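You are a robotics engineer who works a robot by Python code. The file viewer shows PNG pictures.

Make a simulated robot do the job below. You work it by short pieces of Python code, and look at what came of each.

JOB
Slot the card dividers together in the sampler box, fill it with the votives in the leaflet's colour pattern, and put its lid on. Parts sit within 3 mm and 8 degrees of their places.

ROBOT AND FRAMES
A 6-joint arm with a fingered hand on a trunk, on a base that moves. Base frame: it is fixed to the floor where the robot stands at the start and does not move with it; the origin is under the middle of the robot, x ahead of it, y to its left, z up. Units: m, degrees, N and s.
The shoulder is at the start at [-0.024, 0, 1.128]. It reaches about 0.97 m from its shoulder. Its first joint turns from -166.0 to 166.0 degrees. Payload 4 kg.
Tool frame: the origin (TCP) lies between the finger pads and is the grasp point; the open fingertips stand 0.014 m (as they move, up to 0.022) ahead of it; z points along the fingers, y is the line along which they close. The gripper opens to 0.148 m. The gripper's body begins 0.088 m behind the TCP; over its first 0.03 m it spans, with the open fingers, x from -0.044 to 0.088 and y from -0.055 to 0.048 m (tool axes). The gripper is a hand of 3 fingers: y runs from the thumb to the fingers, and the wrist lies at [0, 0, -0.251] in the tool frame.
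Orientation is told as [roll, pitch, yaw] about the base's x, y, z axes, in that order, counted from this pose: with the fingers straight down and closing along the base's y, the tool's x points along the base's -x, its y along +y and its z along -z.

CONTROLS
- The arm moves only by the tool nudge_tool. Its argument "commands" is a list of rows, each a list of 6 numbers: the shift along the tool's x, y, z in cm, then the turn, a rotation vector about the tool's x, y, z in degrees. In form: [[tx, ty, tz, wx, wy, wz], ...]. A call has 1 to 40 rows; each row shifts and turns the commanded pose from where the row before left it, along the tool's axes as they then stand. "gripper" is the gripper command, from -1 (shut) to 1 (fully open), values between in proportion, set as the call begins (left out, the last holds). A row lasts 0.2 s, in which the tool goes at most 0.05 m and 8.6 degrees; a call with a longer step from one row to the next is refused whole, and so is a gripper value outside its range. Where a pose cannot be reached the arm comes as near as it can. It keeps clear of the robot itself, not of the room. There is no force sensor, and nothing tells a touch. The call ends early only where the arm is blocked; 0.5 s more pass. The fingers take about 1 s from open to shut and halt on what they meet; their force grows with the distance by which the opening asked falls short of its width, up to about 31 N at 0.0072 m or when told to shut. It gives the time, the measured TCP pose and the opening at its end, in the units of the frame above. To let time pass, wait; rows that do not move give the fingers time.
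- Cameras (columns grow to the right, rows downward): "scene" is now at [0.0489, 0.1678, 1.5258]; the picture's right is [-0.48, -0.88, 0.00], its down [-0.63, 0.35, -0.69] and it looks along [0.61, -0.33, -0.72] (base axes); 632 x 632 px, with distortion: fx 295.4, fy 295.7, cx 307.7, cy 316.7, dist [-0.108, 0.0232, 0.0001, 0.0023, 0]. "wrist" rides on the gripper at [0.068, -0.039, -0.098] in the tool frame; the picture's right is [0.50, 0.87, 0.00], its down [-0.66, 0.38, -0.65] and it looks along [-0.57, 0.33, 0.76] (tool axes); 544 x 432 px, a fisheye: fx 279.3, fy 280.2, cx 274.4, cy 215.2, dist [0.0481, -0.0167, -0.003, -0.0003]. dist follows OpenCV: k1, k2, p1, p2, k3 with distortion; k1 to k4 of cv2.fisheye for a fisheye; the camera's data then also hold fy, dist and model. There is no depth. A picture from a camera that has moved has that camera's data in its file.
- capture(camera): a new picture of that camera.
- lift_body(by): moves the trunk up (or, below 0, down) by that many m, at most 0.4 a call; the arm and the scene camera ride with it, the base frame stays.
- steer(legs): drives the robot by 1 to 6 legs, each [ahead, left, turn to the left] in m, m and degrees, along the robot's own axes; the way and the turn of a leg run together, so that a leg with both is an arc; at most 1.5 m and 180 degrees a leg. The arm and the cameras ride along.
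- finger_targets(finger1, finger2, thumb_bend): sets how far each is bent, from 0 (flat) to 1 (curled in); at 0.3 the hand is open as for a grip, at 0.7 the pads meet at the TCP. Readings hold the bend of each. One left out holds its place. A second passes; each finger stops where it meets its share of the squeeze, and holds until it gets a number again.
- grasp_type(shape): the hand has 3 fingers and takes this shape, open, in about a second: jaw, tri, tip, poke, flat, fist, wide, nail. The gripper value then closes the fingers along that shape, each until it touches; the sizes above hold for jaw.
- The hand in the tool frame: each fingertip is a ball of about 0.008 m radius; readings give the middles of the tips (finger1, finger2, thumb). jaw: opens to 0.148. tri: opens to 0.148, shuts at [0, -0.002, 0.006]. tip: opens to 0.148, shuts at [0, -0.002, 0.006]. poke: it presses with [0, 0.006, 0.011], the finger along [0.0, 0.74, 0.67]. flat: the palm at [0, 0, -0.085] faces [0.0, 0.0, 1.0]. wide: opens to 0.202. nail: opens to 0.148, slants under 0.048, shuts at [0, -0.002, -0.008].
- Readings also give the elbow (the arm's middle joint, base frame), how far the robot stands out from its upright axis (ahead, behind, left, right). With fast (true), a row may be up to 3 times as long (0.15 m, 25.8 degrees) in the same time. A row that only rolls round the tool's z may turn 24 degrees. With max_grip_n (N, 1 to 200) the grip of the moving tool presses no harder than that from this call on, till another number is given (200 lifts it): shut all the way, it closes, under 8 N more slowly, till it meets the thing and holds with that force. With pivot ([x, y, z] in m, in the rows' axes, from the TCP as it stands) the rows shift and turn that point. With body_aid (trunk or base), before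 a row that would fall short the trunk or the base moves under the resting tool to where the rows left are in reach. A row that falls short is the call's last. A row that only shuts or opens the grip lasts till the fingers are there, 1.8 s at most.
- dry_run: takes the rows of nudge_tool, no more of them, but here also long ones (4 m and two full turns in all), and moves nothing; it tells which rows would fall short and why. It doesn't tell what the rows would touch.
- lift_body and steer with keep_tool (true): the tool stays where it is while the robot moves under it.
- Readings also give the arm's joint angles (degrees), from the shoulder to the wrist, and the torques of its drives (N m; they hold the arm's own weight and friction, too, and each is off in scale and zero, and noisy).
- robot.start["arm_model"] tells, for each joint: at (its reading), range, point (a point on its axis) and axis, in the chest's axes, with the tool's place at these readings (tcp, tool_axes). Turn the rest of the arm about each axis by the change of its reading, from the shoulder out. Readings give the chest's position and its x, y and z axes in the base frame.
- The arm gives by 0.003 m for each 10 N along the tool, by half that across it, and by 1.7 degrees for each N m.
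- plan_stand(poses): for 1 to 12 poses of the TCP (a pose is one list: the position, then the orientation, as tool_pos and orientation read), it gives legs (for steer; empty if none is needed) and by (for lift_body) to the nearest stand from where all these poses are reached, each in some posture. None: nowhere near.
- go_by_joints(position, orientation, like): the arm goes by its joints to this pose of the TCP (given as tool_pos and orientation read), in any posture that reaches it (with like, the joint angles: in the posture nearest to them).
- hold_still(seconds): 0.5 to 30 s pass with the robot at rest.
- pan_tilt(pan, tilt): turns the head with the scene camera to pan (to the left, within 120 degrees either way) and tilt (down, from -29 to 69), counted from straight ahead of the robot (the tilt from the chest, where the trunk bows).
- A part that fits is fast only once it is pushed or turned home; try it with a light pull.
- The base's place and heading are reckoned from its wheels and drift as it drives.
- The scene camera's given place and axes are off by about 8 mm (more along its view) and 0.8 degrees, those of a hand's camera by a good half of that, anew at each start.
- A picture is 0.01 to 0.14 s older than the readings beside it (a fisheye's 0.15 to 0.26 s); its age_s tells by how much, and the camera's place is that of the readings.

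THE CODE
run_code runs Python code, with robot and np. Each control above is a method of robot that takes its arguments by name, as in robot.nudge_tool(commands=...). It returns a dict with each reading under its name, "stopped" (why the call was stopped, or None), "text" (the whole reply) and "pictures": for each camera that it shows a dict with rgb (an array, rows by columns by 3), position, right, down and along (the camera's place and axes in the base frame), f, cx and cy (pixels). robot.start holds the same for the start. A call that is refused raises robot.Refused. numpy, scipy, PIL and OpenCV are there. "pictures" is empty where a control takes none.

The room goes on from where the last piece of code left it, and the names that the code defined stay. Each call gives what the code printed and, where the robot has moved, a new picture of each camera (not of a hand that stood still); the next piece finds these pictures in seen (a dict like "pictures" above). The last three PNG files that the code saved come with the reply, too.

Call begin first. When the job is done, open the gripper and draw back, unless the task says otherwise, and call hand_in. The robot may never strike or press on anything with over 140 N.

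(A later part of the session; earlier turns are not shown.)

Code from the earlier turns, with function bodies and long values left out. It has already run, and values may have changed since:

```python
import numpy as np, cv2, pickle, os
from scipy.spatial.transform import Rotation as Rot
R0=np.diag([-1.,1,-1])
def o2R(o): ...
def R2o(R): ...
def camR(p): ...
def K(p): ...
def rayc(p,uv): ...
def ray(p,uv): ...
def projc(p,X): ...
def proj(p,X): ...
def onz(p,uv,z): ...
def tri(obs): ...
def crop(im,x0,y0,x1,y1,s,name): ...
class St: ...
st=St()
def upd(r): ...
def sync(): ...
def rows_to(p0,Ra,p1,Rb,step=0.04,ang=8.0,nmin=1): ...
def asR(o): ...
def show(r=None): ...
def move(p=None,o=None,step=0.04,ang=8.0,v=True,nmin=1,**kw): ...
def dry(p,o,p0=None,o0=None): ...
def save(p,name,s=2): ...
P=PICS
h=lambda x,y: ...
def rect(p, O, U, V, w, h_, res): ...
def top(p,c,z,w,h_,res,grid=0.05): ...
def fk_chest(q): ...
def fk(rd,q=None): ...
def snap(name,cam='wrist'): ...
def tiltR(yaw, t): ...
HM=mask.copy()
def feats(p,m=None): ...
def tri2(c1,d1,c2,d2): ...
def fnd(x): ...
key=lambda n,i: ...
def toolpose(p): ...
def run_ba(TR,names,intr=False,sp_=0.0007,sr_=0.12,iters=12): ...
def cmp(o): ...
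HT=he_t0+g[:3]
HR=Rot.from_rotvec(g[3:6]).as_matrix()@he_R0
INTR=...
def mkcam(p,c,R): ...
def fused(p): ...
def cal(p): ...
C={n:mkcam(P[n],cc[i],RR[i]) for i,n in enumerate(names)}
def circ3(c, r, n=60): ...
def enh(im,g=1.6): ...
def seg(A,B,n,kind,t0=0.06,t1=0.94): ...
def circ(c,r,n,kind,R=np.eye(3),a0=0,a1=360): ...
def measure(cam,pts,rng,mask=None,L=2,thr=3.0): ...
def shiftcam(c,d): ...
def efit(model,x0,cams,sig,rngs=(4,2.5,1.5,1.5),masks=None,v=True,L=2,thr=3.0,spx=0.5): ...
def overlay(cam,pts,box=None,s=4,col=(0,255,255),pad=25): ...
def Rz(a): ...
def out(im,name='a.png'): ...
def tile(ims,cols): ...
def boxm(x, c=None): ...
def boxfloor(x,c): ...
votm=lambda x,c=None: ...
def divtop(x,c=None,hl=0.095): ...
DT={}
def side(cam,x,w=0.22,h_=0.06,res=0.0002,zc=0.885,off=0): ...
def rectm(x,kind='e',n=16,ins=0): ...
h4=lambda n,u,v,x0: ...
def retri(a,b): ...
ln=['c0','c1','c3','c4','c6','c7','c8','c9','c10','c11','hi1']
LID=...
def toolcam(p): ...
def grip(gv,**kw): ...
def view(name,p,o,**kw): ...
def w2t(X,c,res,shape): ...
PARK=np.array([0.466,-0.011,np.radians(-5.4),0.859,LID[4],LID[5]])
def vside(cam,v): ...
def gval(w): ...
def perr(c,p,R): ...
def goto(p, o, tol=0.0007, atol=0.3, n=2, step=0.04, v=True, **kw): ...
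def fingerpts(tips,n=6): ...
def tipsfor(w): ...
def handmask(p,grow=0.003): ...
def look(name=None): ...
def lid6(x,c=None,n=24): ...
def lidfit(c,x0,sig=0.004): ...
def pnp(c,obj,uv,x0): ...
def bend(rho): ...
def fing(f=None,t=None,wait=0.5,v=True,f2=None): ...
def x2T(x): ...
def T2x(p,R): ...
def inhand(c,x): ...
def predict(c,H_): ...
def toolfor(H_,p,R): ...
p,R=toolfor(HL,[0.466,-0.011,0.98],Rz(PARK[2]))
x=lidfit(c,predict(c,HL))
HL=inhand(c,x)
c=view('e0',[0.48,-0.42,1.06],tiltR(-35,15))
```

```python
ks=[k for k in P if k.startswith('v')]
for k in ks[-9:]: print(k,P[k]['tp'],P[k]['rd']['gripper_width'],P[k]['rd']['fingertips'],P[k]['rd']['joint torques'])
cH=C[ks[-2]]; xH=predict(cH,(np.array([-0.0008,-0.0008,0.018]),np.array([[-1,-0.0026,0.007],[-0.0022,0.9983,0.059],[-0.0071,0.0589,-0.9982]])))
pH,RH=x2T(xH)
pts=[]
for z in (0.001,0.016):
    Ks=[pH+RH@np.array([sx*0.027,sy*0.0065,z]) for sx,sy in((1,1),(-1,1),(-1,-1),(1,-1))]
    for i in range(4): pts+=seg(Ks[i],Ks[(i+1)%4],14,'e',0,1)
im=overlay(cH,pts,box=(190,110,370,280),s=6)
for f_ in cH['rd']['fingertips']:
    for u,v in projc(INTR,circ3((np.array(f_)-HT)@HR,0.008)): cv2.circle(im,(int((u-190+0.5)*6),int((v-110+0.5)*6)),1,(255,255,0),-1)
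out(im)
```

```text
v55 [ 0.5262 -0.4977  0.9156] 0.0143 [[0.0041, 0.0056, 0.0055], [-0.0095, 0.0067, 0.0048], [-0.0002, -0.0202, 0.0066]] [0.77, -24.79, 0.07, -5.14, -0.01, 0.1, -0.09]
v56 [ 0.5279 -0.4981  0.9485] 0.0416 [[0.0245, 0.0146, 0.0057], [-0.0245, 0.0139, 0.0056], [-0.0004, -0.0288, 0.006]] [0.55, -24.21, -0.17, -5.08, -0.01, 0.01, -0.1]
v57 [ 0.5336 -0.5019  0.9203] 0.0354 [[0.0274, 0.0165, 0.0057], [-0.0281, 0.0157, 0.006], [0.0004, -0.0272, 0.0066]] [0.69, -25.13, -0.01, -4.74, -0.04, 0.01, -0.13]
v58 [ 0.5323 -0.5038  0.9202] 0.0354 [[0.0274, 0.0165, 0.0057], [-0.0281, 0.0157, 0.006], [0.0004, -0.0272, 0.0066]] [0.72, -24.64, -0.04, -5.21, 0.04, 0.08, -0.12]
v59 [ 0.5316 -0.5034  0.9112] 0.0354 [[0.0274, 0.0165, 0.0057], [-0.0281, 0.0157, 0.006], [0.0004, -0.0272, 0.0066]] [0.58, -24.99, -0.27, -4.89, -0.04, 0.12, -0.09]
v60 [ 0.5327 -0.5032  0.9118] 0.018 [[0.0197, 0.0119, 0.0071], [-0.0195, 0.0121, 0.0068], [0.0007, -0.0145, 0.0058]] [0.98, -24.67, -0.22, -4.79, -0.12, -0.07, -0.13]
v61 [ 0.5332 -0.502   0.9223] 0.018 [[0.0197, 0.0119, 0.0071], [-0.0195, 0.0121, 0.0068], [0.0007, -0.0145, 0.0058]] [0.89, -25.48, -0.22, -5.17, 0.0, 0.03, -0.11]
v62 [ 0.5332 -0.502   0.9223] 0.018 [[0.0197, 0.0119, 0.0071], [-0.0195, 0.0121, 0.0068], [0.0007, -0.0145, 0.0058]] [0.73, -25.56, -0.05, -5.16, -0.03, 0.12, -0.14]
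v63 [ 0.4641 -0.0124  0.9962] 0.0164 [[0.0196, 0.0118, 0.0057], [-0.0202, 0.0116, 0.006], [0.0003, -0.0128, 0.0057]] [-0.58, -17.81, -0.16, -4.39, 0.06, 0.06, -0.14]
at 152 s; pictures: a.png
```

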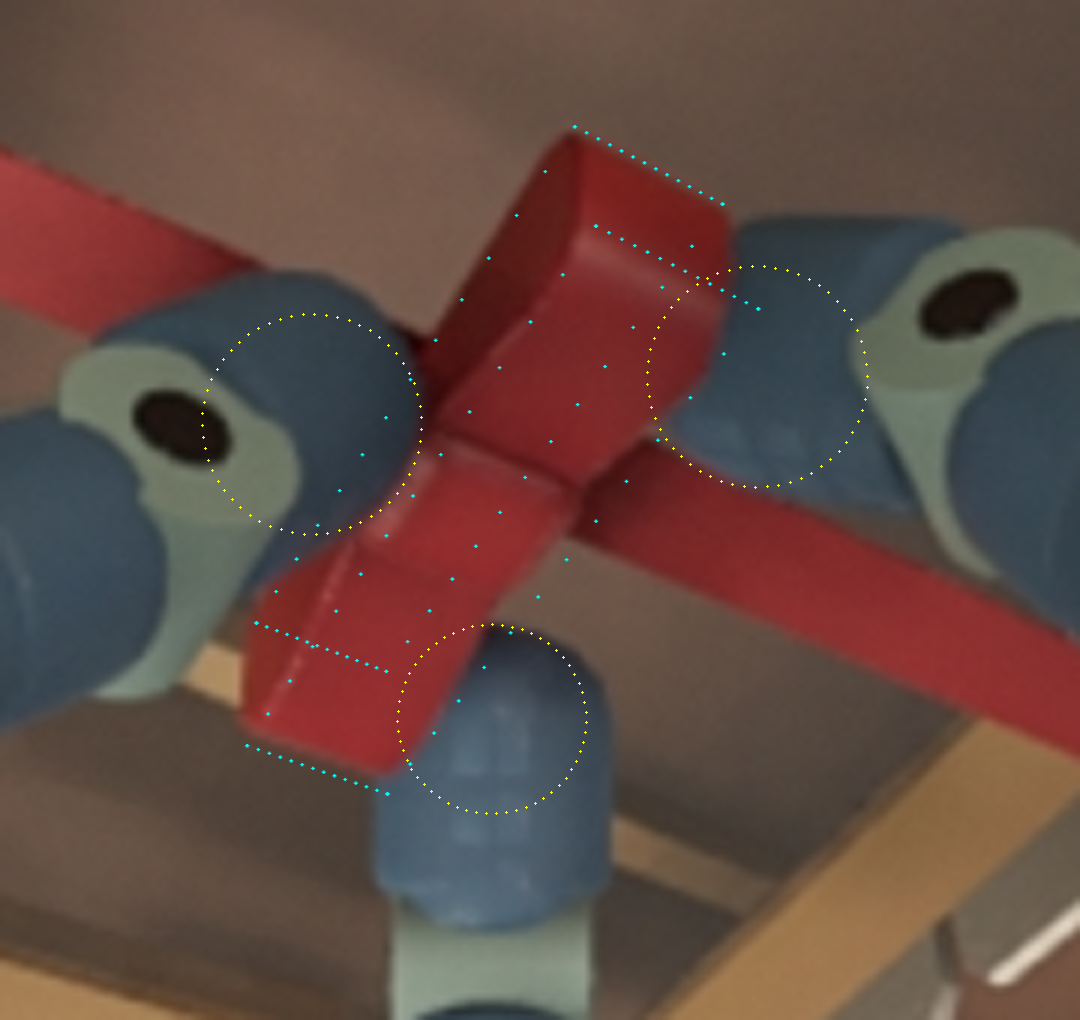

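```python
upd(robot.hold_still(seconds=0.5)); sync(); st.cp=fused(P['e0'])[0].copy(); st.cR=fused(P['e0'])[1].copy()
xl=lidfit(c,np.array([0.535,-0.499,0.894,0,0,np.radians(-2.8)]))
def lidgrasp_pose(x,z): 
    R=o2R([0,0,np.degrees(x[5])]); return np.array([x[0],x[1],z])+0.001*R[:,1],R
GL,RL=lidgrasp_pose(xl,0.9105)
move(GL+[0,0,0.05],RL); fing(0.031,0.024)
c=goto(GL+[0,0,0.008],RL,n=1)
x=lidfit(c,xl); GL,RL=lidgrasp_pose(x,x[2]+0.0160); e,_=perr(c,GL,RL)
move(st.cp+e,None); upd(robot.hold_still(seconds=0.5)); c=look(); print(perr(c,GL,RL),st.r['joint torques']); x=lidfit(c,x); print(inhand(c,x)[0])
fing(0.0228,0.018); c=look(); x=lidfit(c,x); print(inhand(c,x)[0],st.r['joint torques'])
```

```text
n 92 med 0.09 x [ 0.5338 -0.4973  0.8939  0.0019 -0.003  -0.0461] sd*1000 [0.1  0.11 0.43 4.45 4.17 1.36]
  lid [ 0.5338 -0.4973  0.8939] [ 0.11 -0.17 -2.64]
t 153.8 p [ 0.5319 -0.5021  0.9614] o [0.0, 0.0, -2.8] w 0.1474 err mm [-1.9 -5.8  0.9] deg [ 0.    0.   -0.16] q [33.1, 45.5, 0.0, 77.9, 2.5, 53.5, -121.9]
tips [[0.0277, 0.0163, 0.0062], [-0.0283, 0.0163, 0.0054], [0.0003, -0.0252, 0.0065]] w 0.0346
 goto err mm [ 1.7  3.9 -1.4] deg [ 0.12 -0.04  0.19]
 goto err mm [ 0.6  1.1 -0.5] deg [ 0.12 -0.09  0.17]
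n 51 med 0.14 x [ 0.5337 -0.4969  0.894  -0.0072 -0.0028 -0.0501] sd*1000 [0.18 0.22 0.16 4.6  2.3  2.06]
  lid [ 0.5337 -0.4969  0.894 ] [-0.41 -0.16 -2.87]
t 158.4 p [ 0.5333 -0.4957  0.9104] o [-0.1, 0.0, -2.9] w 0.0346 err mm [-2.4 -4.   1.1] deg [-0.2   0.04 -0.41] q [32.4, 49.8, 0.0, 79.0, 2.6, 48.0, -121.3]
(array([-0.0003, -0.0003,  0.0001]), array([ 0.0011, -0.0019, -0.0005])) [0.49, -23.96, -0.19, -5.0, 0.01, 0.12, -0.1]
n 50 med 0.15 x [ 0.5337 -0.4965  0.8933 -0.0055 -0.0022 -0.0505] sd*1000 [0.17 0.23 0.15 4.42 2.11 2.  ]
  lid [ 0.5337 -0.4965  0.8933] [-0.32 -0.12 -2.89]
[ 0.0002 -0.0009  0.0166]
tips [[0.0201, 0.0116, 0.006], [-0.0201, 0.012, 0.0065], [0.0005, -0.0192, 0.0058]] w 0.0216
n 50 med 0.14 x [ 0.5338 -0.4981  0.8938 -0.0057 -0.0031 -0.0507] sd*1000 [0.17 0.27 0.17 5.37 1.98 1.89]
  lid [ 0.5338 -0.4981  0.8938] [-0.32 -0.18 -2.91]
[ 0.0002 -0.0025  0.0162] [0.99, -25.0, 0.03, -4.97, -0.09, 0.06, -0.09]
at 160 s; pictures: scene, wrist
```

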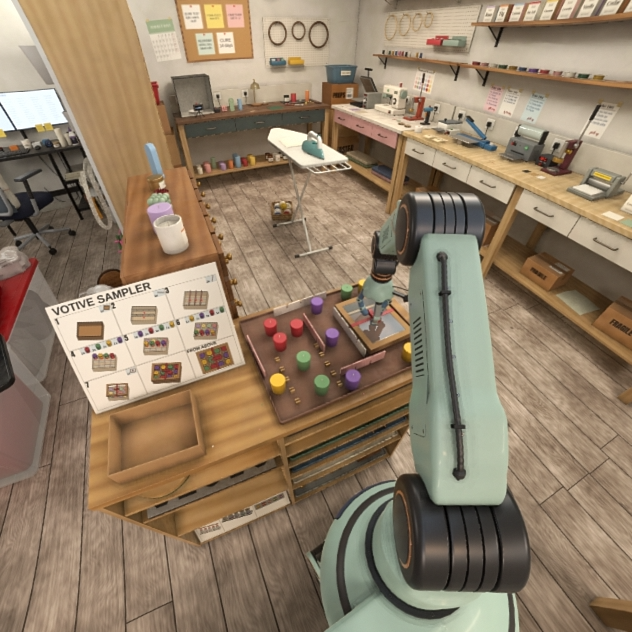

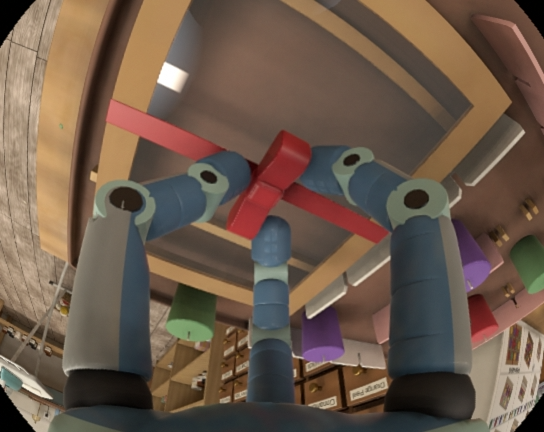

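```python
st.cp=st.cp-np.array([0.0011,0.0043,-0.0021])
fing(None,0.008,wait=1.0); c=look(); x=lidfit(c,x); print(inhand(c,x)[0],st.r['joint torques'])
move(st.cp+[0,0,0.007],None,step=0.0035); upd(robot.hold_still(seconds=0.7)); c=look(); x=lidfit(c,x+[0,0,0.006,0,0,0]); print(inhand(c,x)[0],st.r['fingertips'],st.r['joint torques'])
```

```text
tips [[0.021, 0.01, 0.0048], [-0.0201, 0.012, 0.0065], [-0.0002, -0.0136, 0.0068]] w 0.017
n 49 med 0.14 x [ 0.5334 -0.4957  0.8938 -0.0064 -0.0009 -0.0398] sd*1000 [0.16 0.26 0.18 5.47 1.96 1.7 ]
  lid [ 0.5334 -0.4957  0.8938] [-0.37 -0.05 -2.28]
[0.0003 0.0002 0.0167] [1.44, -23.69, -0.04, -4.43, -0.07, 0.03, -0.13]
t 163.3 p [ 0.534  -0.4975  0.9167] o [-0.1, 0.2, -2.9] w 0.0171 err mm [-0.6 -1.5 -1.7] deg [-0.19  0.24 -0.41] q [32.5, 49.2, 0.0, 79.0, 2.5, 48.7, -121.3]
n 49 med 0.1 x [ 0.5354 -0.4973  0.9018  0.0657  0.0183 -0.0552] sd*1000 [0.16 0.31 0.19 6.1  1.91 1.74]
  lid [ 0.5354 -0.4973  0.9018] [ 3.77  1.05 -3.16]
[-0.0006 -0.0003  0.0151] [[0.021, 0.01, 0.0048], [-0.0199, 0.0107, 0.0049], [0.0, -0.0148, 0.0075]] [0.44, -25.19, 0.05, -5.04, -0.05, -0.03, -0.14]
at 164 s; pictures: scene, wrist
```

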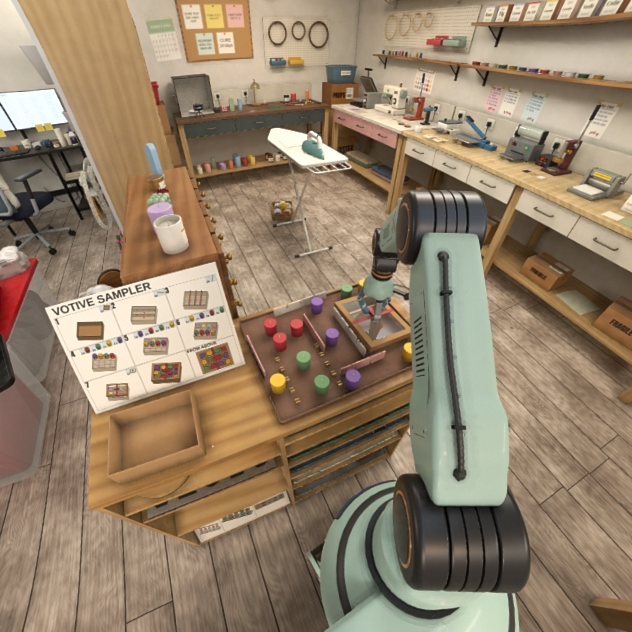

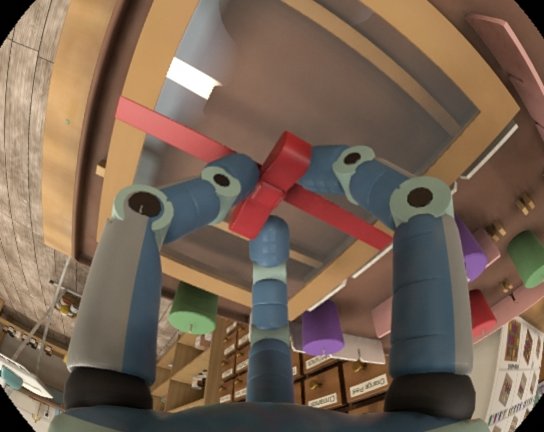

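```python
HL=inhand(c,x)
p,R=toolfor(HL,x[:3]+[0,0,0.001],Rz(x[5])); move(p,R,nmin=3)
upd(robot.nudge_tool(commands=[[0,0,-0.8,0,0,0],[0,0,0.8,0,0,0]]*3)); upd(robot.hold_still(seconds=1.5))
c=look(); x=lidfit(c,predict(c,HL)); print(inhand(c,x)[0],st.r['fingertips'],st.w)
```

```text
t 165.1 p [ 0.5353 -0.4969  0.9164] o [-4.0, -1.0, -2.7] w 0.0171 err mm [ 0.8 -0.9 -1.5] deg [-0.15  0.13  0.12] q [31.3, 47.7, 0.0, 82.3, -1.4, 44.0, -117.4]
n 48 med 0.17 x [ 0.5339 -0.4973  0.8999 -0.0057 -0.0133 -0.0499] sd*1000 [0.16 0.33 0.17 6.32 2.05 1.8 ]
  lid [ 0.5339 -0.4973  0.8999] [-0.33 -0.76 -2.86]
[ 0.0002 -0.0007  0.0165] [[0.021, 0.01, 0.0048], [-0.0199, 0.0107, 0.0049], [0.0, -0.0148, 0.0075]] 0.0171
at 168 s; pictures: scene, wrist
```

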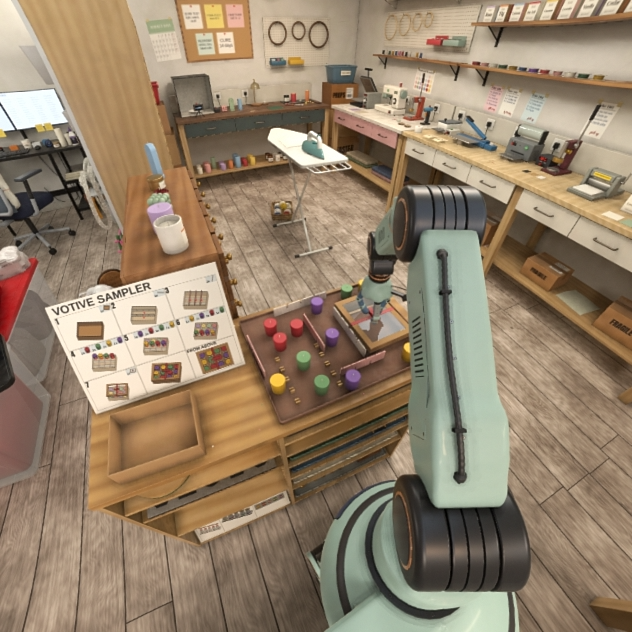

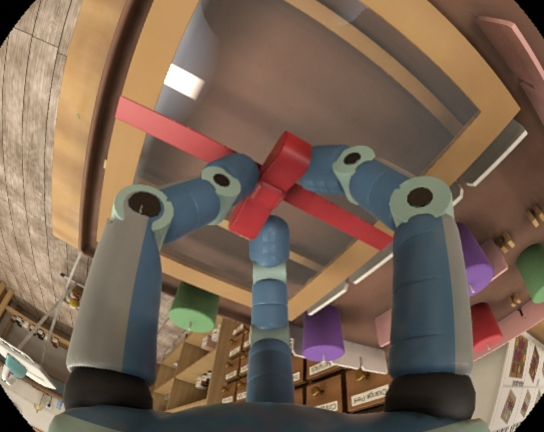

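```python
WIN=efit(lambda x,c:rectm(np.r_[LID[:3],x]),[0.894,0.0875,0.063],[C[n] for n in ln+['d0','d1']],[0.001,0.003,0.003],thr=8)
def lid6(x,c=None,n=24):
    o,R=x2T(x);pts=[]
    for a,b,z in((LID[4],LID[5],0),(WIN[1],WIN[2],WIN[0]-LID[3])):
        K_=[o+R@np.array(v) for v in([a,b,z],[-a,b,z],[-a,-b,z],[a,-b,z])]
        pts+=sum([seg(K_[i],K_[(i+1)%4],n,'e') for i in range(4)],[])
    return pts
ks=[k for k in P if k.startswith('v')]
for k in ks[-2:]:
    xx=lidfit(C[k],predict(C[k],HL)); H_=inhand(C[k],xx); print(H_[0],Rot.from_matrix(H_[1]@R0).as_rotvec(degrees=True))
out(np.hstack([C[k]['rgb'] for k in ks[-2:]]))
d=np.abs(C[ks[-1]]['rgb'].astype(int)-C[ks[-2]]['rgb']).astype(np.uint8); save(np.clip(d.astype(int)*4,0,255).astype(np.uint8),'a.png',1.5)
```

```text
n 638 med 0.16 x [0.8938 0.0873 0.0626] sd*1000 [0.06 0.04 0.04]
n 98 med 0.24 x [ 0.5343 -0.4981  0.9005  0.0687 -0.0025 -0.052 ] sd*1000 [0.08 0.14 0.11 3.51 1.49 1.26]
  lid [ 0.5343 -0.4981  0.9005] [ 3.93 -0.15 -2.98]
[ 0.0004 -0.0011  0.0164] [-4.0691 -0.0513  0.1187]
n 100 med 0.22 x [ 0.5338 -0.4973  0.9001 -0.0071 -0.0144 -0.0514] sd*1000 [0.08 0.14 0.1  3.22 1.47 1.27]
  lid [ 0.5338 -0.4973  0.9001] [-0.41 -0.83 -2.95]
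[ 0.0004 -0.0008  0.0162] [-3.5483  0.1468  0.1675]
at 168 s; pictures: a.png
```

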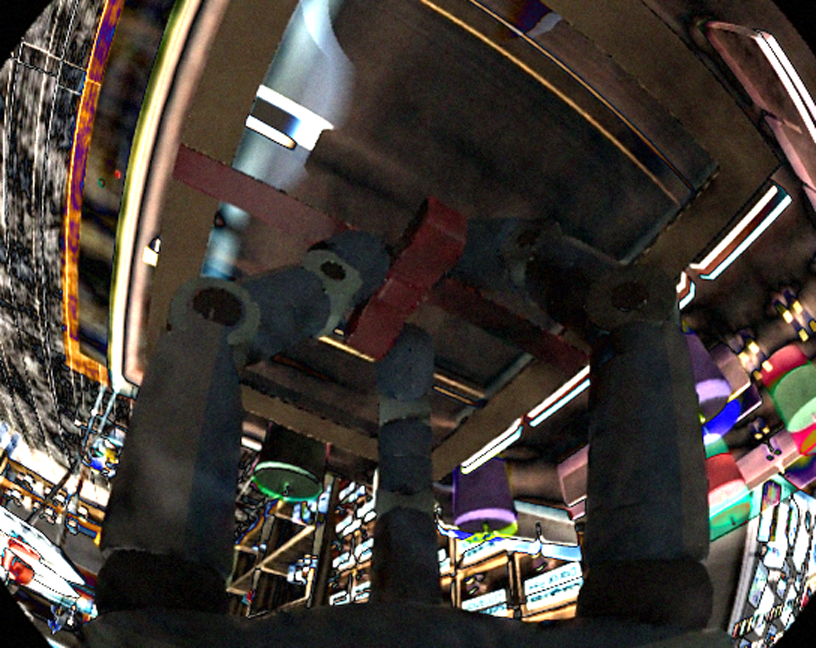

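```python
HL=inhand(C[ks[-1]],xx); w0=st.w
def carry(p,R,step,dw=0.001):
    move(p,R,step=step,ang=4,v=False)
    if abs(st.w-w0)>dw: raise RuntimeError('opening changed %s'%st.w)
for z in (0.915,0.935,0.962):
    p,R=toolfor(HL,[0.534,-0.498,z],Rz(xx[5])); carry(p,R,0.005); upd(robot.hold_still(seconds=0.5))
c=look(); x=lidfit(c,predict(c,HL)); print(inhand(c,x)[0],st.w)
assert np.linalg.norm(inhand(c,x)[0]-HL[0])<0.001
for xy in ([0.48,-0.47],[0.466,-0.25],[0.466,-0.011]):
    p,R=toolfor(HL,[*xy,0.962],Rz(PARK[2])); carry(p,R,0.015)
upd(robot.hold_still(seconds=0.5)); c=look(); x=lidfit(c,predict(c,HL)); print(inhand(c,x)[0],st.w)
```

```text
n 91 med 0.18 x [ 0.5352 -0.4982  0.9606 -0.012   0.0055 -0.0499] sd*1000 [0.1  0.14 0.12 3.42 1.75 1.51]
  lid [ 0.5352 -0.4982  0.9606] [-0.69  0.31 -2.86]
[ 0.0003 -0.0009  0.0159] 0.0171
n 93 med 0.22 x [ 0.4664 -0.0115  0.9585  0.0073  0.0059 -0.092 ] sd*1000 [0.11 0.14 0.11 3.51 1.79 1.41]
  lid [ 0.4664 -0.0115  0.9585] [ 0.42  0.34 -5.27]
[-0.0001 -0.0012  0.0162] 0.017
at 182 s; pictures: scene, wrist
```

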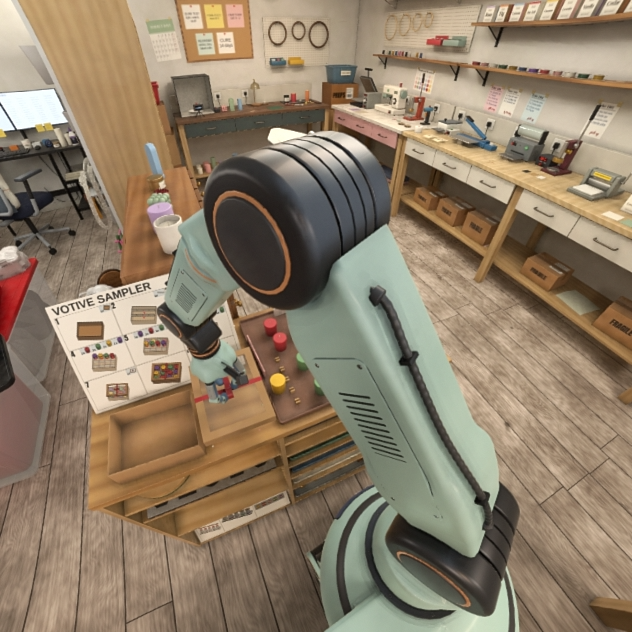

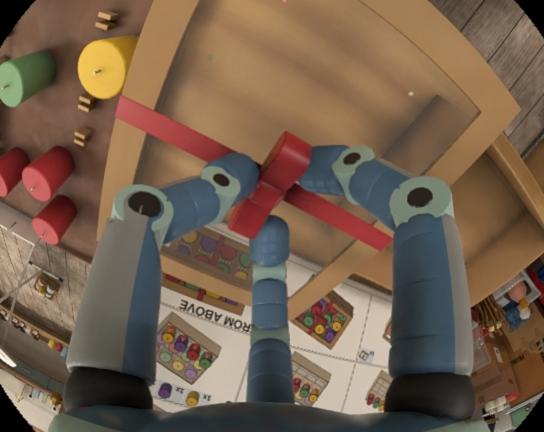

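```python
move(st.cp+[0,0,-0.068],None,step=0.008); upd(robot.hold_still(seconds=0.5)); c=look(); x=lidfit(c,predict(c,HL)); print(st.r['joint torques'])
for i in range(5):
    dz=-min(0.004,max(0.001,x[2]-0.8825))
    move(st.cp+[0,0,dz],None,v=False); upd(robot.hold_still(seconds=0.5)); c=look(); x=lidfit(c,predict(c,HL)); print(dz,c['TP'][2]-st.cp[2],st.r['joint torques'])
    if x[2]<0.8815: break
```

```text
t 184.6 p [ 0.4661 -0.0088  0.9061] o [-3.6, -0.1, -5.3] w 0.017 err mm [-0.4  0.4 -4. ] deg [-0.05  0.05 -0.07] q [-22.0, 36.1, 0.0, 109.6, -8.7, 32.7, -55.4]
n 100 med 0.25 x [ 0.466  -0.0114  0.89    0.0032  0.0036 -0.097 ] sd*1000 [0.09 0.14 0.11 3.26 1.68 1.34]
  lid [ 0.466  -0.0114  0.89  ] [ 0.18  0.21 -5.56]
[-0.9, -20.96, 0.05, -3.65, -0.03, 0.17, -0.1]
n 97 med 0.28 x [ 0.4668 -0.012   0.8866  0.0053  0.0031 -0.097 ] sd*1000 [0.09 0.14 0.11 3.41 1.78 1.36]
  lid [ 0.4668 -0.012   0.8866] [ 0.31  0.18 -5.56]
-0.004 -0.0034493833087605452 [-0.58, -20.5, 0.14, -3.73, -0.05, 0.12, -0.09]
n 97 med 0.27 x [ 0.4668 -0.0119  0.8827  0.0057  0.0015 -0.0981] sd*1000 [0.09 0.15 0.1  3.43 1.78 1.36]
  lid [ 0.4668 -0.0119  0.8827] [ 0.33  0.08 -5.62]
-0.004 -0.0033351300873282197 [-0.94, -20.53, -0.21, -3.55, -0.03, 0.15, -0.12]
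n 99 med 0.28 x [ 0.467  -0.0117  0.8822  0.0048  0.0041 -0.0958] sd*1000 [0.09 0.14 0.11 3.35 1.69 1.34]
  lid [ 0.467  -0.0117  0.8822] [ 0.27  0.23 -5.49]
-0.001 -0.0028152152375672257 [-1.01, -20.66, 0.07, -3.63, -0.04, 0.13, -0.14]
n 100 med 0.27 x [ 0.4653 -0.0109  0.881  -0.0013  0.0002 -0.0958] sd*1000 [0.09 0.14 0.11 3.36 1.7  1.33]
  lid [ 0.4653 -0.0109  0.881 ] [-0.07  0.01 -5.49]
-0.001 -0.003074447785797685 [-0.76, -20.31, -0.25, -3.47, -0.01, 0.2, -0.11]
at 189 s; pictures: scene, wrist
```

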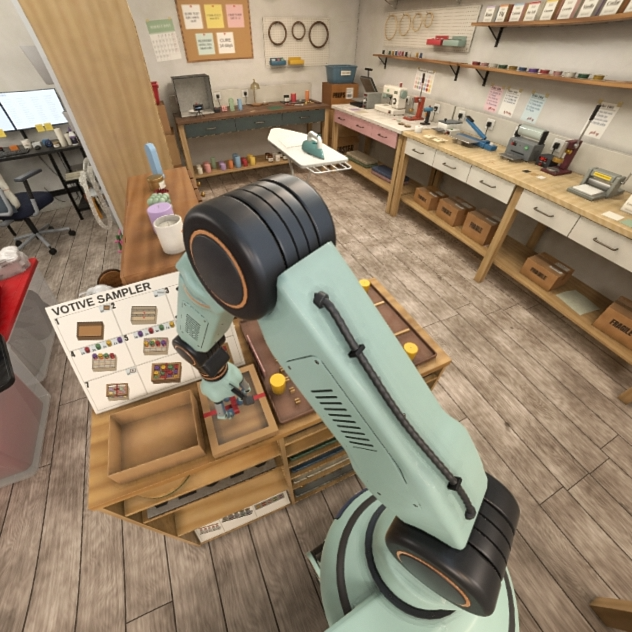

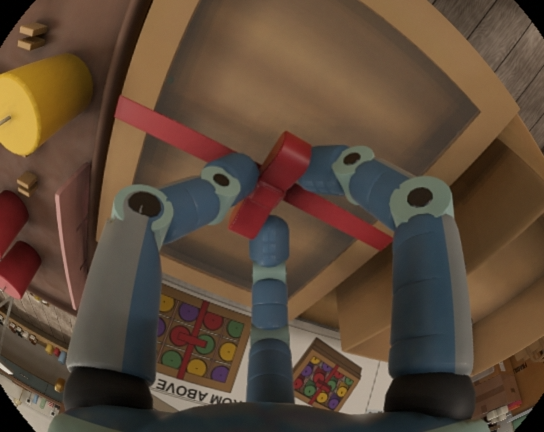

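```python
move(st.cp+[0,0,-0.0015],None,v=False); upd(robot.hold_still(seconds=0.5)); c=look(); x=lidfit(c,predict(c,HL)); print(c['TP'][2]-st.cp[2],st.r['joint torques'])
fing(0.030,0.024); c=look(); x=lidfit(c,x)
move(st.cp+[0,0,0.06],None,step=0.012); upd(robot.hold_still(seconds=0.5)); c=look(); LIDP=lidfit(c,x)
```

```text
n 100 med 0.27 x [ 0.4664 -0.0116  0.88   -0.0071 -0.0015 -0.0959] sd*1000 [0.09 0.14 0.11 3.32 1.69 1.32]
  lid [ 0.4664 -0.0116  0.88  ] [-0.41 -0.09 -5.49]
-0.0025584001129453915 [-0.22, -19.47, -0.03, -3.55, -0.15, -0.04, -0.12]
tips [[0.0263, 0.015, 0.0052], [-0.0266, 0.0145, 0.0045], [0.0006, -0.0259, 0.0078]] w 0.0332
n 99 med 0.27 x [ 0.4606 -0.0135  0.8794 -0.0073 -0.0032 -0.0977] sd*1000 [0.12 0.13 0.1  3.   1.89 1.54]
  lid [ 0.4606 -0.0135  0.8794] [-0.42 -0.19 -5.6 ]
t 193.4 p [ 0.4659 -0.0107  0.9564] o [-3.5, -0.1, -5.3] w 0.0322 err mm [-0.6 -1.5 -2.2] deg [ 0.05  0.04 -0.07] q [-22.1, 29.9, 0.0, 109.9, -7.6, 38.4, -56.7]
n 106 med 0.17 x [ 0.4618 -0.013   0.8798 -0.0064 -0.0024 -0.0955] sd*1000 [0.1  0.15 0.18 5.43 2.34 1.22]
  lid [ 0.4618 -0.013   0.8798] [-0.36 -0.14 -5.47]
at 194 s; pictures: scene, wrist
```

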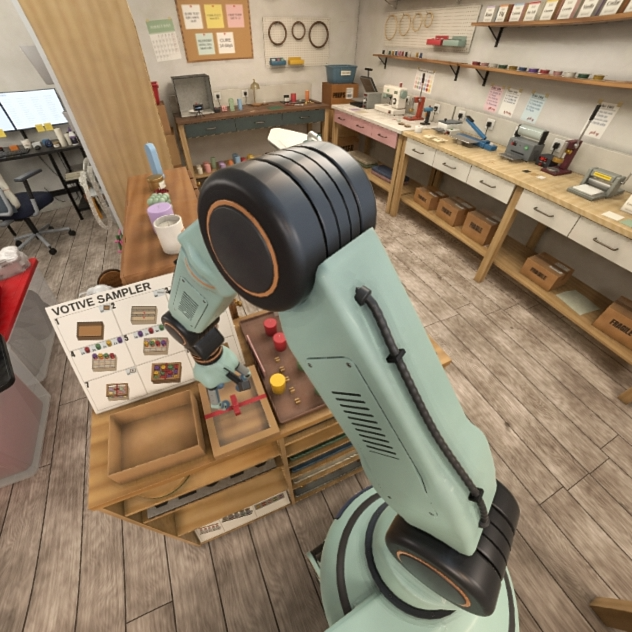

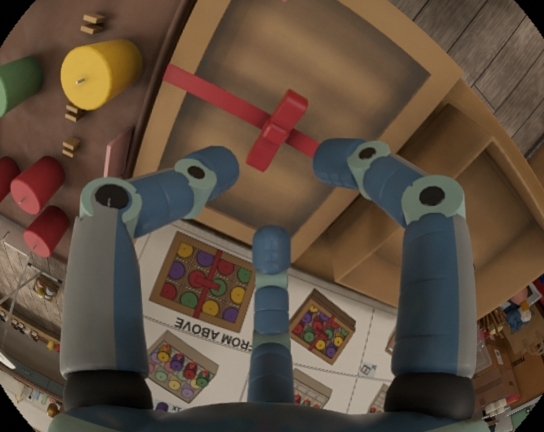

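```python
move([0.47,-0.05,0.99],[0,0,-5]); grip(1)
move([0.50,-0.35,0.99],[0,0,-60])
view('f0',[0.533,-0.385,0.945],[0,0,-124.5]); C['f0']['mask']=HM
view('f1',[0.575,-0.29,0.945],[0,0,-124]); C['f1']['mask']=HM
out(np.vstack([side(C['f0'],DT['L2'],0.21,0.05,0.00016,0.883,0.0015),np.pad(side(C['f1'],DT['S2'],0.16,0.05,0.00016,0.883,0.0015),((0,0),(156,156),(0,0)))]))
```

```text
t 194.6 p [ 0.4695 -0.0522  0.9878] o [0.2, 0.0, -5.3] w 0.0322 err mm [-0.5 -2.2 -2.2] deg [ 0.2  -0.02 -0.3 ] q [-15.3, 24.6, 0.0, 112.2, -1.3, 39.4, -68.5]
t 197.7 p [ 0.4998 -0.3515  0.988 ] o [-0.1, 0.1, -60.1] w 0.1473 err mm [-0.2 -1.5 -2. ] deg [ 0.04  0.14 -0.1 ] q [20.9, 30.2, 0.0, 101.9, 2.0, 44.6, -52.2]
f0 TP [ 0.5322 -0.3848  0.9421] err [-0.8  0.2 -2.9] [-0.34  0.34 -0.02] w 0.1473 q [22.7, 39.8, 0.0, 92.9, 1.5, 44.1, 10.8]
f1 TP [ 0.5746 -0.2929  0.9429] err [-0.4 -2.9 -2.1] [-0.15  0.11  0.07] w 0.1473 q [12.3, 41.0, 0.0, 89.8, 0.9, 45.6, 21.0]
Traceback (most recent call last):
  File "code50", line 6, in <module>
    out(np.vstack([side(C['f0'],DT['L2'],0.21,0.05,0.00016,0.883,0.0015),np.pad(side(C['f1'],DT['S2'],0.16,0.05,0.00016,0.883,0.0015),((0,0),(156,156),(0,0)))]))
        ~~~~~~~~~^^^^^^^^^^^^^^^^^^^^^^^^^^^^^^^^^^^^^^^^^^^^^^^^^^^^^^^^^^^^^^^^^^^^^^^^^^^^^^^^^^^^^^^^^^^^^^^^^^^^^^^^^^^^^^^^^^^^^^^^^^^^^^^^^^^^^^^^^^^^^^^
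ValueError: all the input array dimensions except for the concatenation axis must match exactly, but along dimension 1, the array at index 0 has size 1312 and the array at index 1 has size 1311
at 202 s; pictures: scene, wrist
```

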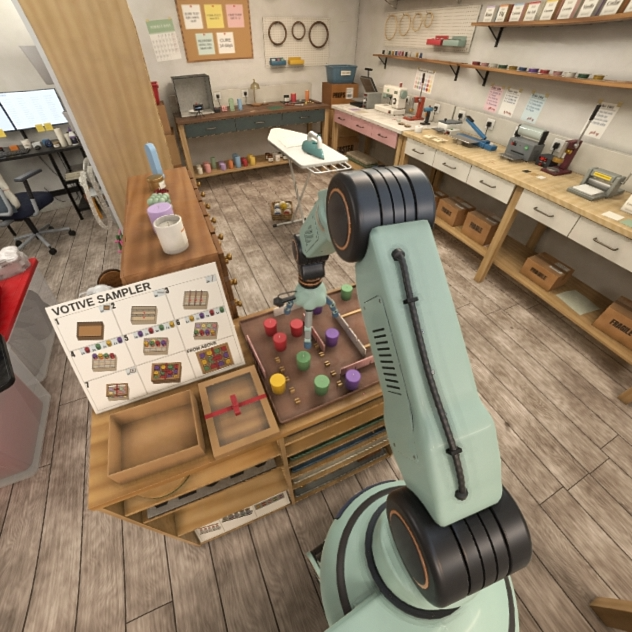

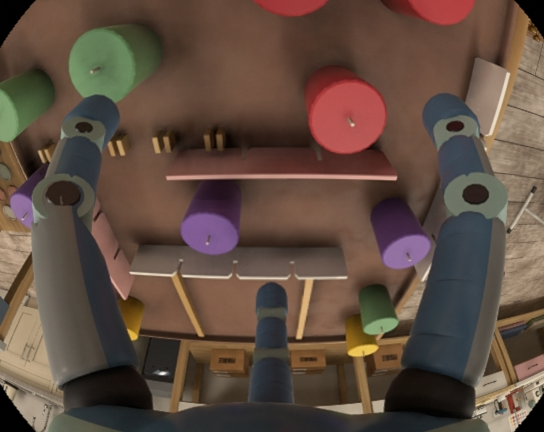

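```python
out(tile([side(C['f0'],DT['L2'],0.21,0.05,0.00016,0.883,0.0015),enh(side(C['f1'],DT['S2'],0.21,0.05,0.00016,0.883,0.0015))],1))
def card(x,c,kind,dims=None,n=1):
    # x: top-edge centre, tilt rotvec xy, yaw ; dims: half length,height,half thickness,slot half width
    hl,H,ht,sw=DIM[kind] if dims is None else dims
    o,R=x2T(x); cl=R.T@(c['position']-o); s=1. if cl[1]>0 else -1.
    face=abs(cl[1])>0.012
    W=lambda a,b,z:o+R@np.array([a,b,z]); pts=[]; kf='e' if face else 'x'
    slots=[-0.05,0,0.05] if kind=='L' else [-0.025,0.025]
    br=[-hl]+slots+[hl]
    for i in range(len(br)-1):
        a0,a1=br[i]+0.007,br[i+1]-0.007
        pts+=seg(W(a0,-s*ht,0),W(a1,-s*ht,0),6*n,'e',0,1)+seg(W(a0,s*ht,0),W(a1,s*ht,0),6*n,'e',0,1)+seg(W(a0,s*ht,-H),W(a1,s*ht,-H),6*n,kf,0,1)
    for a in(-hl,hl): pts+=seg(W(a,s*ht,-0.005),W(a,s*ht,-H+0.005),6,kf,0,1)+seg(W(a,-ht*0.3,0),W(a,ht*0.3,0),2,'e',0,1)
    for a in slots:
        z0,z1=(-0.007,-0.015) if kind=='L' else (-0.021,-0.029)
        for d in(-sw,sw): pts+=seg(W(a+d,s*ht,z0),W(a+d,s*ht,z1),3,kf,0,1)
    return pts
DIM={'L':[0.098,0.035,0.0015,0.002],'S':[0.073,0.035,0.0015,0.002]}
def d2x(d,al=0): return np.array([d[0]+al*np.cos(d[2]),d[1]+al*np.sin(d[2]),d[3],0,0,d[2]])
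xa=efit(lambda x,c:card(x[:6],c,'L',x[6:]),np.r_[d2x(DT['L2'],0.0015),DIM['L']],[C[n] for n in('f0','f1','c7','c8','d1','e0')],[0.003]*3+[0.01]*3+[0.003,0.003,0.001,0.001],rngs=(2.5,1.5,1.5),L=1,thr=5)
xb=efit(lambda x,c:card(x[:6],c,'S',x[6:]),np.r_[d2x(DT['S2'],0.002),DIM['S']],[C[n] for n in('f1','c1','c2','c7','c8','e0')],[0.003]*3+[0.01]*3+[0.003,0.003,0.001,0.001],rngs=(2.5,1.5,1.5),L=1,thr=5)
out(tile([overlay(C['f0'],card(xa[:6],C['f0'],'L',xa[6:]),s=4,pad=10),overlay(C['f1'],card(xb[:6],C['f1'],'S',xb[6:]),s=4,pad=10)],1),'b.png')
```

```text
n 552 med 0.28 x [ 0.5344 -0.406   0.8992 -0.0215  0.0018 -0.0778  0.0978  0.0343  0.0019  0.0017] sd*1000 [0.06 0.04 0.06 2.61 0.91 0.6  0.08 0.15 0.04 0.07]
n 424 med 0.19 x [ 0.5787 -0.3083  0.899  -0.0003 -0.0011 -0.0675  0.0744  0.034   0.0016  0.    ] sd*1000 [0.08 0.05 0.09 2.4  1.68 0.83 0.11 0.21 0.04 0.09]
at 202 s; pictures: a.png, b.png
```

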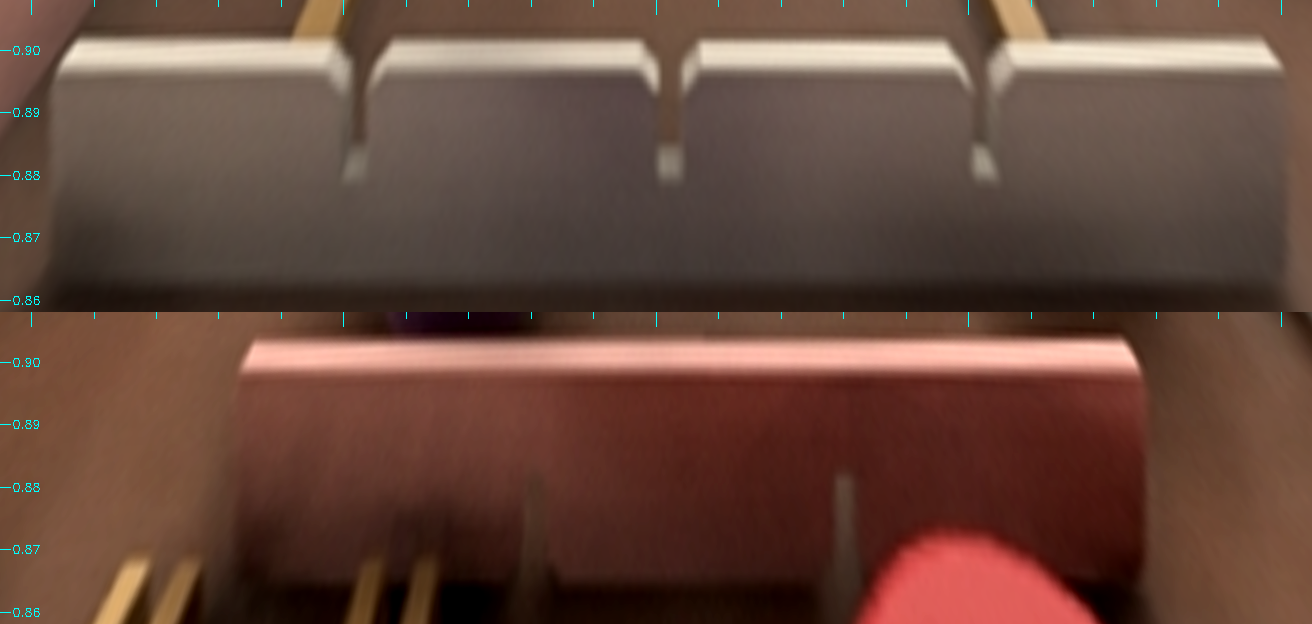

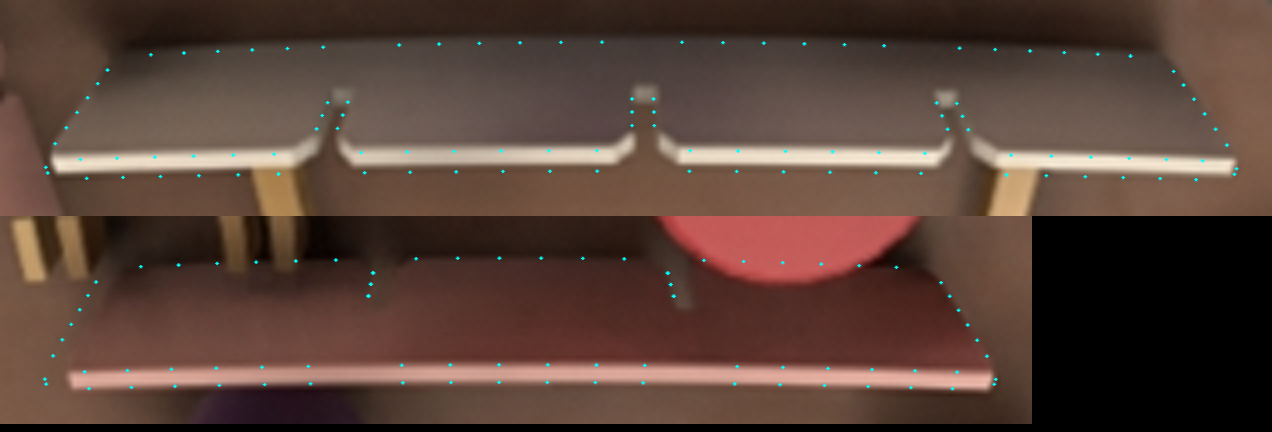

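```python
DIM={'L':[0.098,0.0345,0.0015,0.0019],'S':[0.0729,0.0345,0.0015,0.0019]}
_card=card
def card(x,c,kind,dims=None,n=1):
    hl,H,ht,sw=DIM[kind] if dims is None else dims
    o,R=x2T(x); cl=R.T@(c['position']-o); s=1. if cl[1]>0 else -1.
    face=abs(cl[1])>0.012
    W=lambda a,b,z:o+R@np.array([a,b,z]); pts=[]; kf='e' if face else 'x'
    slots=[-0.05,0,0.05] if kind=='L' else [-0.025,0.025]
    br=[-hl]+slots+[hl]
    # seen from above, the image normal of a +X edge points to -Y
    for i in range(len(br)-1):
        a0,a1=br[i]+0.007,br[i+1]-0.007
        pts+=seg(W(a0,ht,0),W(a1,ht,0),6*n,'+',0,1)+seg(W(a0,-ht,0),W(a1,-ht,0),6*n,'-',0,1)+seg(W(a0,s*ht,-H),W(a1,s*ht,-H),6*n,kf,0,1)
    for a in(-hl,hl): pts+=seg(W(a,s*ht,-0.005),W(a,s*ht,-H+0.005),6,kf,0,1)+seg(W(a,-ht*0.3,0),W(a,ht*0.3,0),4,'+' if a<0 else '-',0,1)
    for a in slots:
        z0,z1=(-0.007,-0.015) if kind=='L' else (-0.021,-0.029)
        for d in(-sw,sw): pts+=seg(W(a+d,s*ht,z0),W(a+d,s*ht,z1),3,kf,0,1)
    return pts
def cardfit(c,x0,kind,sig=(0.002,0.002,0.0007,0.003,0.003,0.02),rngs=(4,2.5,1.5,1.5),v=True,thr=4):
    x=efit(lambda x,c:card(x,c,kind,n=2),x0,[c],sig,rngs=rngs,L=1,thr=thr,v=False)
    m=measure(c,card(x,c,kind,n=2),1.5,c.get('mask',HM),1,thr)
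    if v: print('  card',x[:3],np.degrees(x[3:]).round(2),'n',len(m),'d mm',((x-x0)[:3]*1000).round(1))
    return x
XL2=np.array([0.5344,-0.4063,0.8989,0,0,-0.078])
for n in('f0','f1','c7','d1'): cardfit(C[n],XL2,'L')
def cardgrip_pose(x,yaw,off,depth=0.008):
    R=o2R([0,0,yaw]); return x[:3]+R[:,0]*off+R[:,1]*0.0015+np.array([0,0,0.006-depth]),R
yaw=np.degrees(XL2[5]); Gp,GR=cardgrip_pose(XL2,yaw,0.025)
move([0.54,-0.36,0.97],[0,0,-100]); move(Gp+[0,0,0.06],GR)
upd(robot.nudge_tool(commands=[[0]*6],max_grip_n=10)); fing(0.026,0.018)
c=goto(Gp+[0,0,0.022],GR,n=1); x=cardfit(c,XL2,'L')
out(overlay(c,card(x,c,'L'),s=3))
```

```text
card [ 0.5348 -0.4057  0.8983] [-0.2   0.08 -4.56] n 178 d mm [ 0.4  0.6 -0.6]
  card [ 0.5339 -0.4074  0.8983] [-0.3   0.1  -4.63] n 162 d mm [-0.5 -1.1 -0.6]
  card [ 0.5345 -0.407   0.8987] [-0.18  0.01 -4.5 ] n 181 d mm [ 0.1 -0.7 -0.2]
  card [ 0.5348 -0.4063  0.8992] [-0.51  0.17 -4.43] n 169 d mm [0.4 0.  0.3]
t 203.3 p [ 0.537  -0.3619  0.9665] o [0.0, -0.2, -99.9] w 0.1473 err mm [-3.  -1.9 -3.5] deg [-0.2   0.03  0.1 ] q [20.4, 36.9, 0.0, 93.4, 1.6, 46.2, -11.6]
t 206.1 p [ 0.5076 -0.4026  0.9538] o [0.0, 0.0, -4.5] w 0.1473 err mm [-2.   0.3 -3.1] deg [ 0.    0.   -0.03] q [25.7, 36.9, 0.0, 96.4, 2.3, 43.3, -112.9]
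tips [[0.0369, 0.0198, 0.0117], [-0.0356, 0.0216, 0.0129], [0.0006, -0.0324, 0.0133]] w 0.05
 goto err mm [1.  0.1 2.3] deg [ 0.09 -0.07  0.25]
 goto err mm [ 0.8 -0.6 -0.2] deg [ 0.12 -0.04 -0.26]
  card [ 0.535  -0.4052  0.8992] [ 0.03  0.07 -4.47] n 165 d mm [0.6 1.1 0.3]
at 210 s; pictures: scene, wrist, a.png
```

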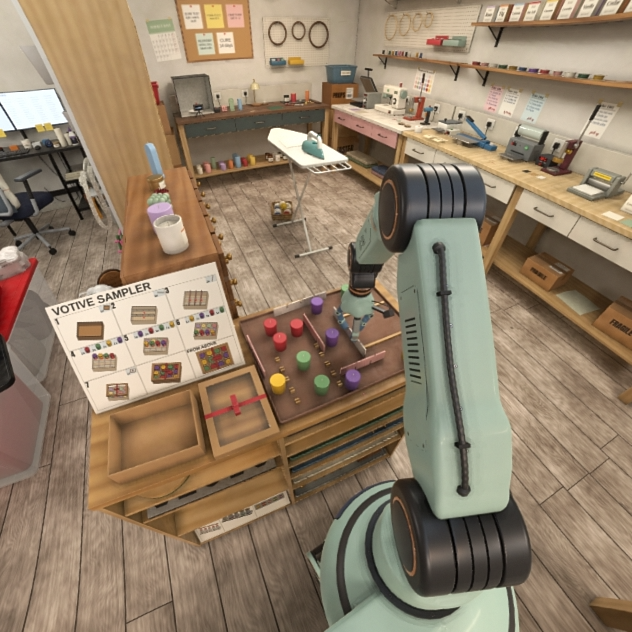

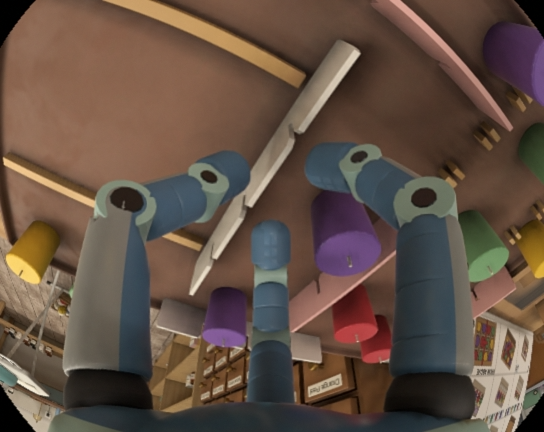

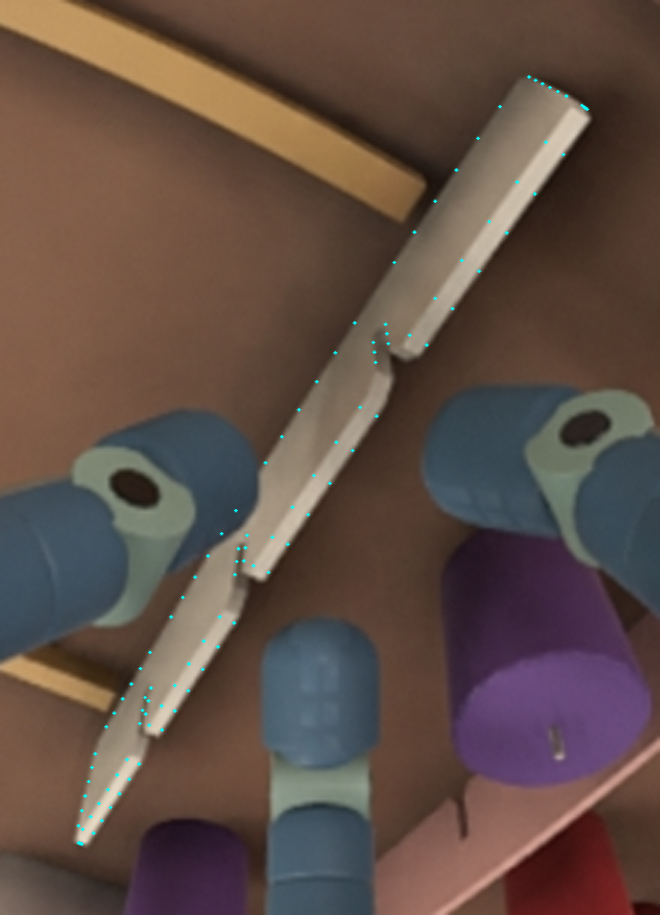

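```python
print(st.r['fingertips'])
Gp,GR=cardgrip_pose(x,yaw,0.025); e,_=perr(c,Gp,GR)
move(st.cp+e,None,step=0.006); upd(robot.hold_still(seconds=0.5)); c=look(); x=cardfit(c,x,'L'); H_=inhand(c,x); print(H_[0],Rot.from_matrix(H_[1]@R0).as_rotvec(degrees=True),st.r['fingertips'])
```

```text
[[0.0227, 0.0131, 0.0065], [-0.0231, 0.0129, 0.0049], [-0.0002, -0.0194, 0.006]]
t 211.5 p [ 0.511  -0.4021  0.8959] o [-0.1, 0.1, -4.2] w 0.0241 err mm [-0.8  0.1 -4. ] deg [-0.17  0.16  0.07] q [25.3, 43.1, 0.0, 96.1, 2.5, 37.4, -113.1]
  card [ 0.5354 -0.4055  0.8986] [ 0.14  0.1  -4.46] n 171 d mm [ 0.4 -0.4 -0.6]
[-0.0246 -0.0014 -0.0021] [-0.1897  0.0174  0.2461] [[0.0227, 0.0131, 0.0065], [-0.0231, 0.0129, 0.0049], [-0.0002, -0.0194, 0.006]]
at 212 s; pictures: scene, wrist
```

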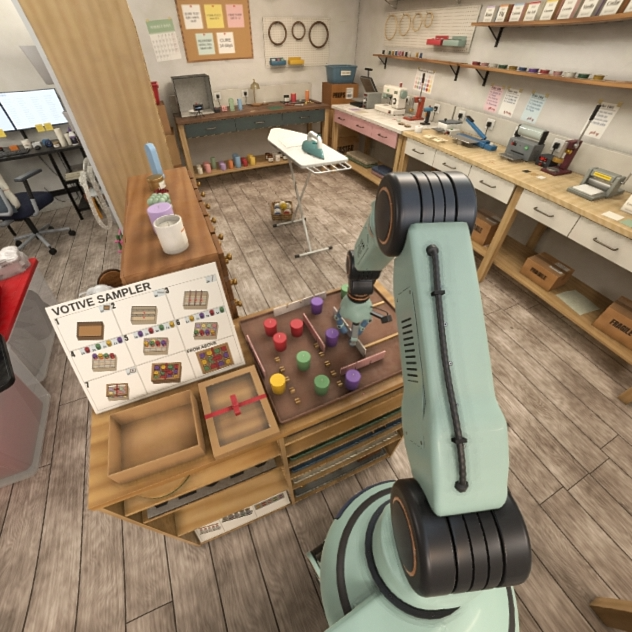

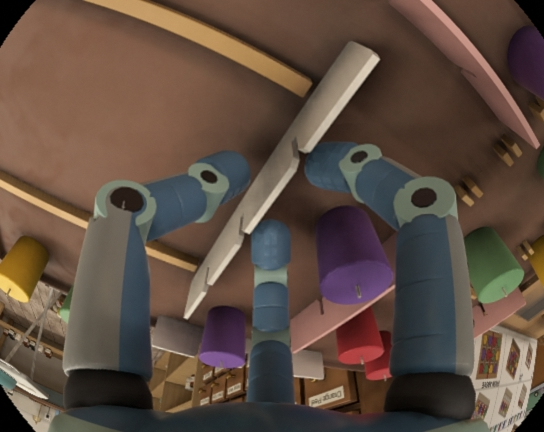

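```python
FREE=(0.002,0.001,0.001,0.1,0.05,0.05)
def chk(kind,x,sig=FREE,lab=''):
    c=look(); x=cardfit(c,x,kind,sig=sig,v=False); H_=inhand(c,x)
    print(lab,'card',x[:3],np.degrees(x[3:]).round(2),'| in hand mm',(H_[0]*1000).round(1),Rot.from_matrix(H_[1]@np.diag([np.sign(H_[1][0,0]),np.sign(H_[1][1,1]),-1.])).as_rotvec(degrees=True).round(1))
    return c,x,H_
c,x,H_=chk('L',x)
fing(0.019,0.0125); c,x,H_=chk('L',x)
fing(0.016,0.011); c,x,H_=chk('L',x)
```

```text
card [ 0.5354 -0.4056  0.8986] [ 0.18  0.14 -4.45] | in hand mm [-24.6  -1.5  -2.1] [-0.2  0.1  0.2]
tips [[0.016, 0.0088, 0.0053], [-0.0156, 0.0092, 0.0057], [0.0005, -0.0147, 0.0063]] w 0.013
 card [ 0.5353 -0.4061  0.8991] [ 0.18  0.14 -4.45] | in hand mm [-24.6  -1.4  -2. ] [-0.2  0.1  0.2]
tips [[0.0142, 0.0093, 0.0065], [-0.0146, 0.0087, 0.0063], [0.0004, -0.0123, 0.0057]] w 0.0105
 card [ 0.5353 -0.4061  0.8991] [ 0.19  0.17 -4.44] | in hand mm [-24.6  -1.4  -2. ] [-0.2  0.1  0.2]
at 215 s; pictures: scene, wrist
```

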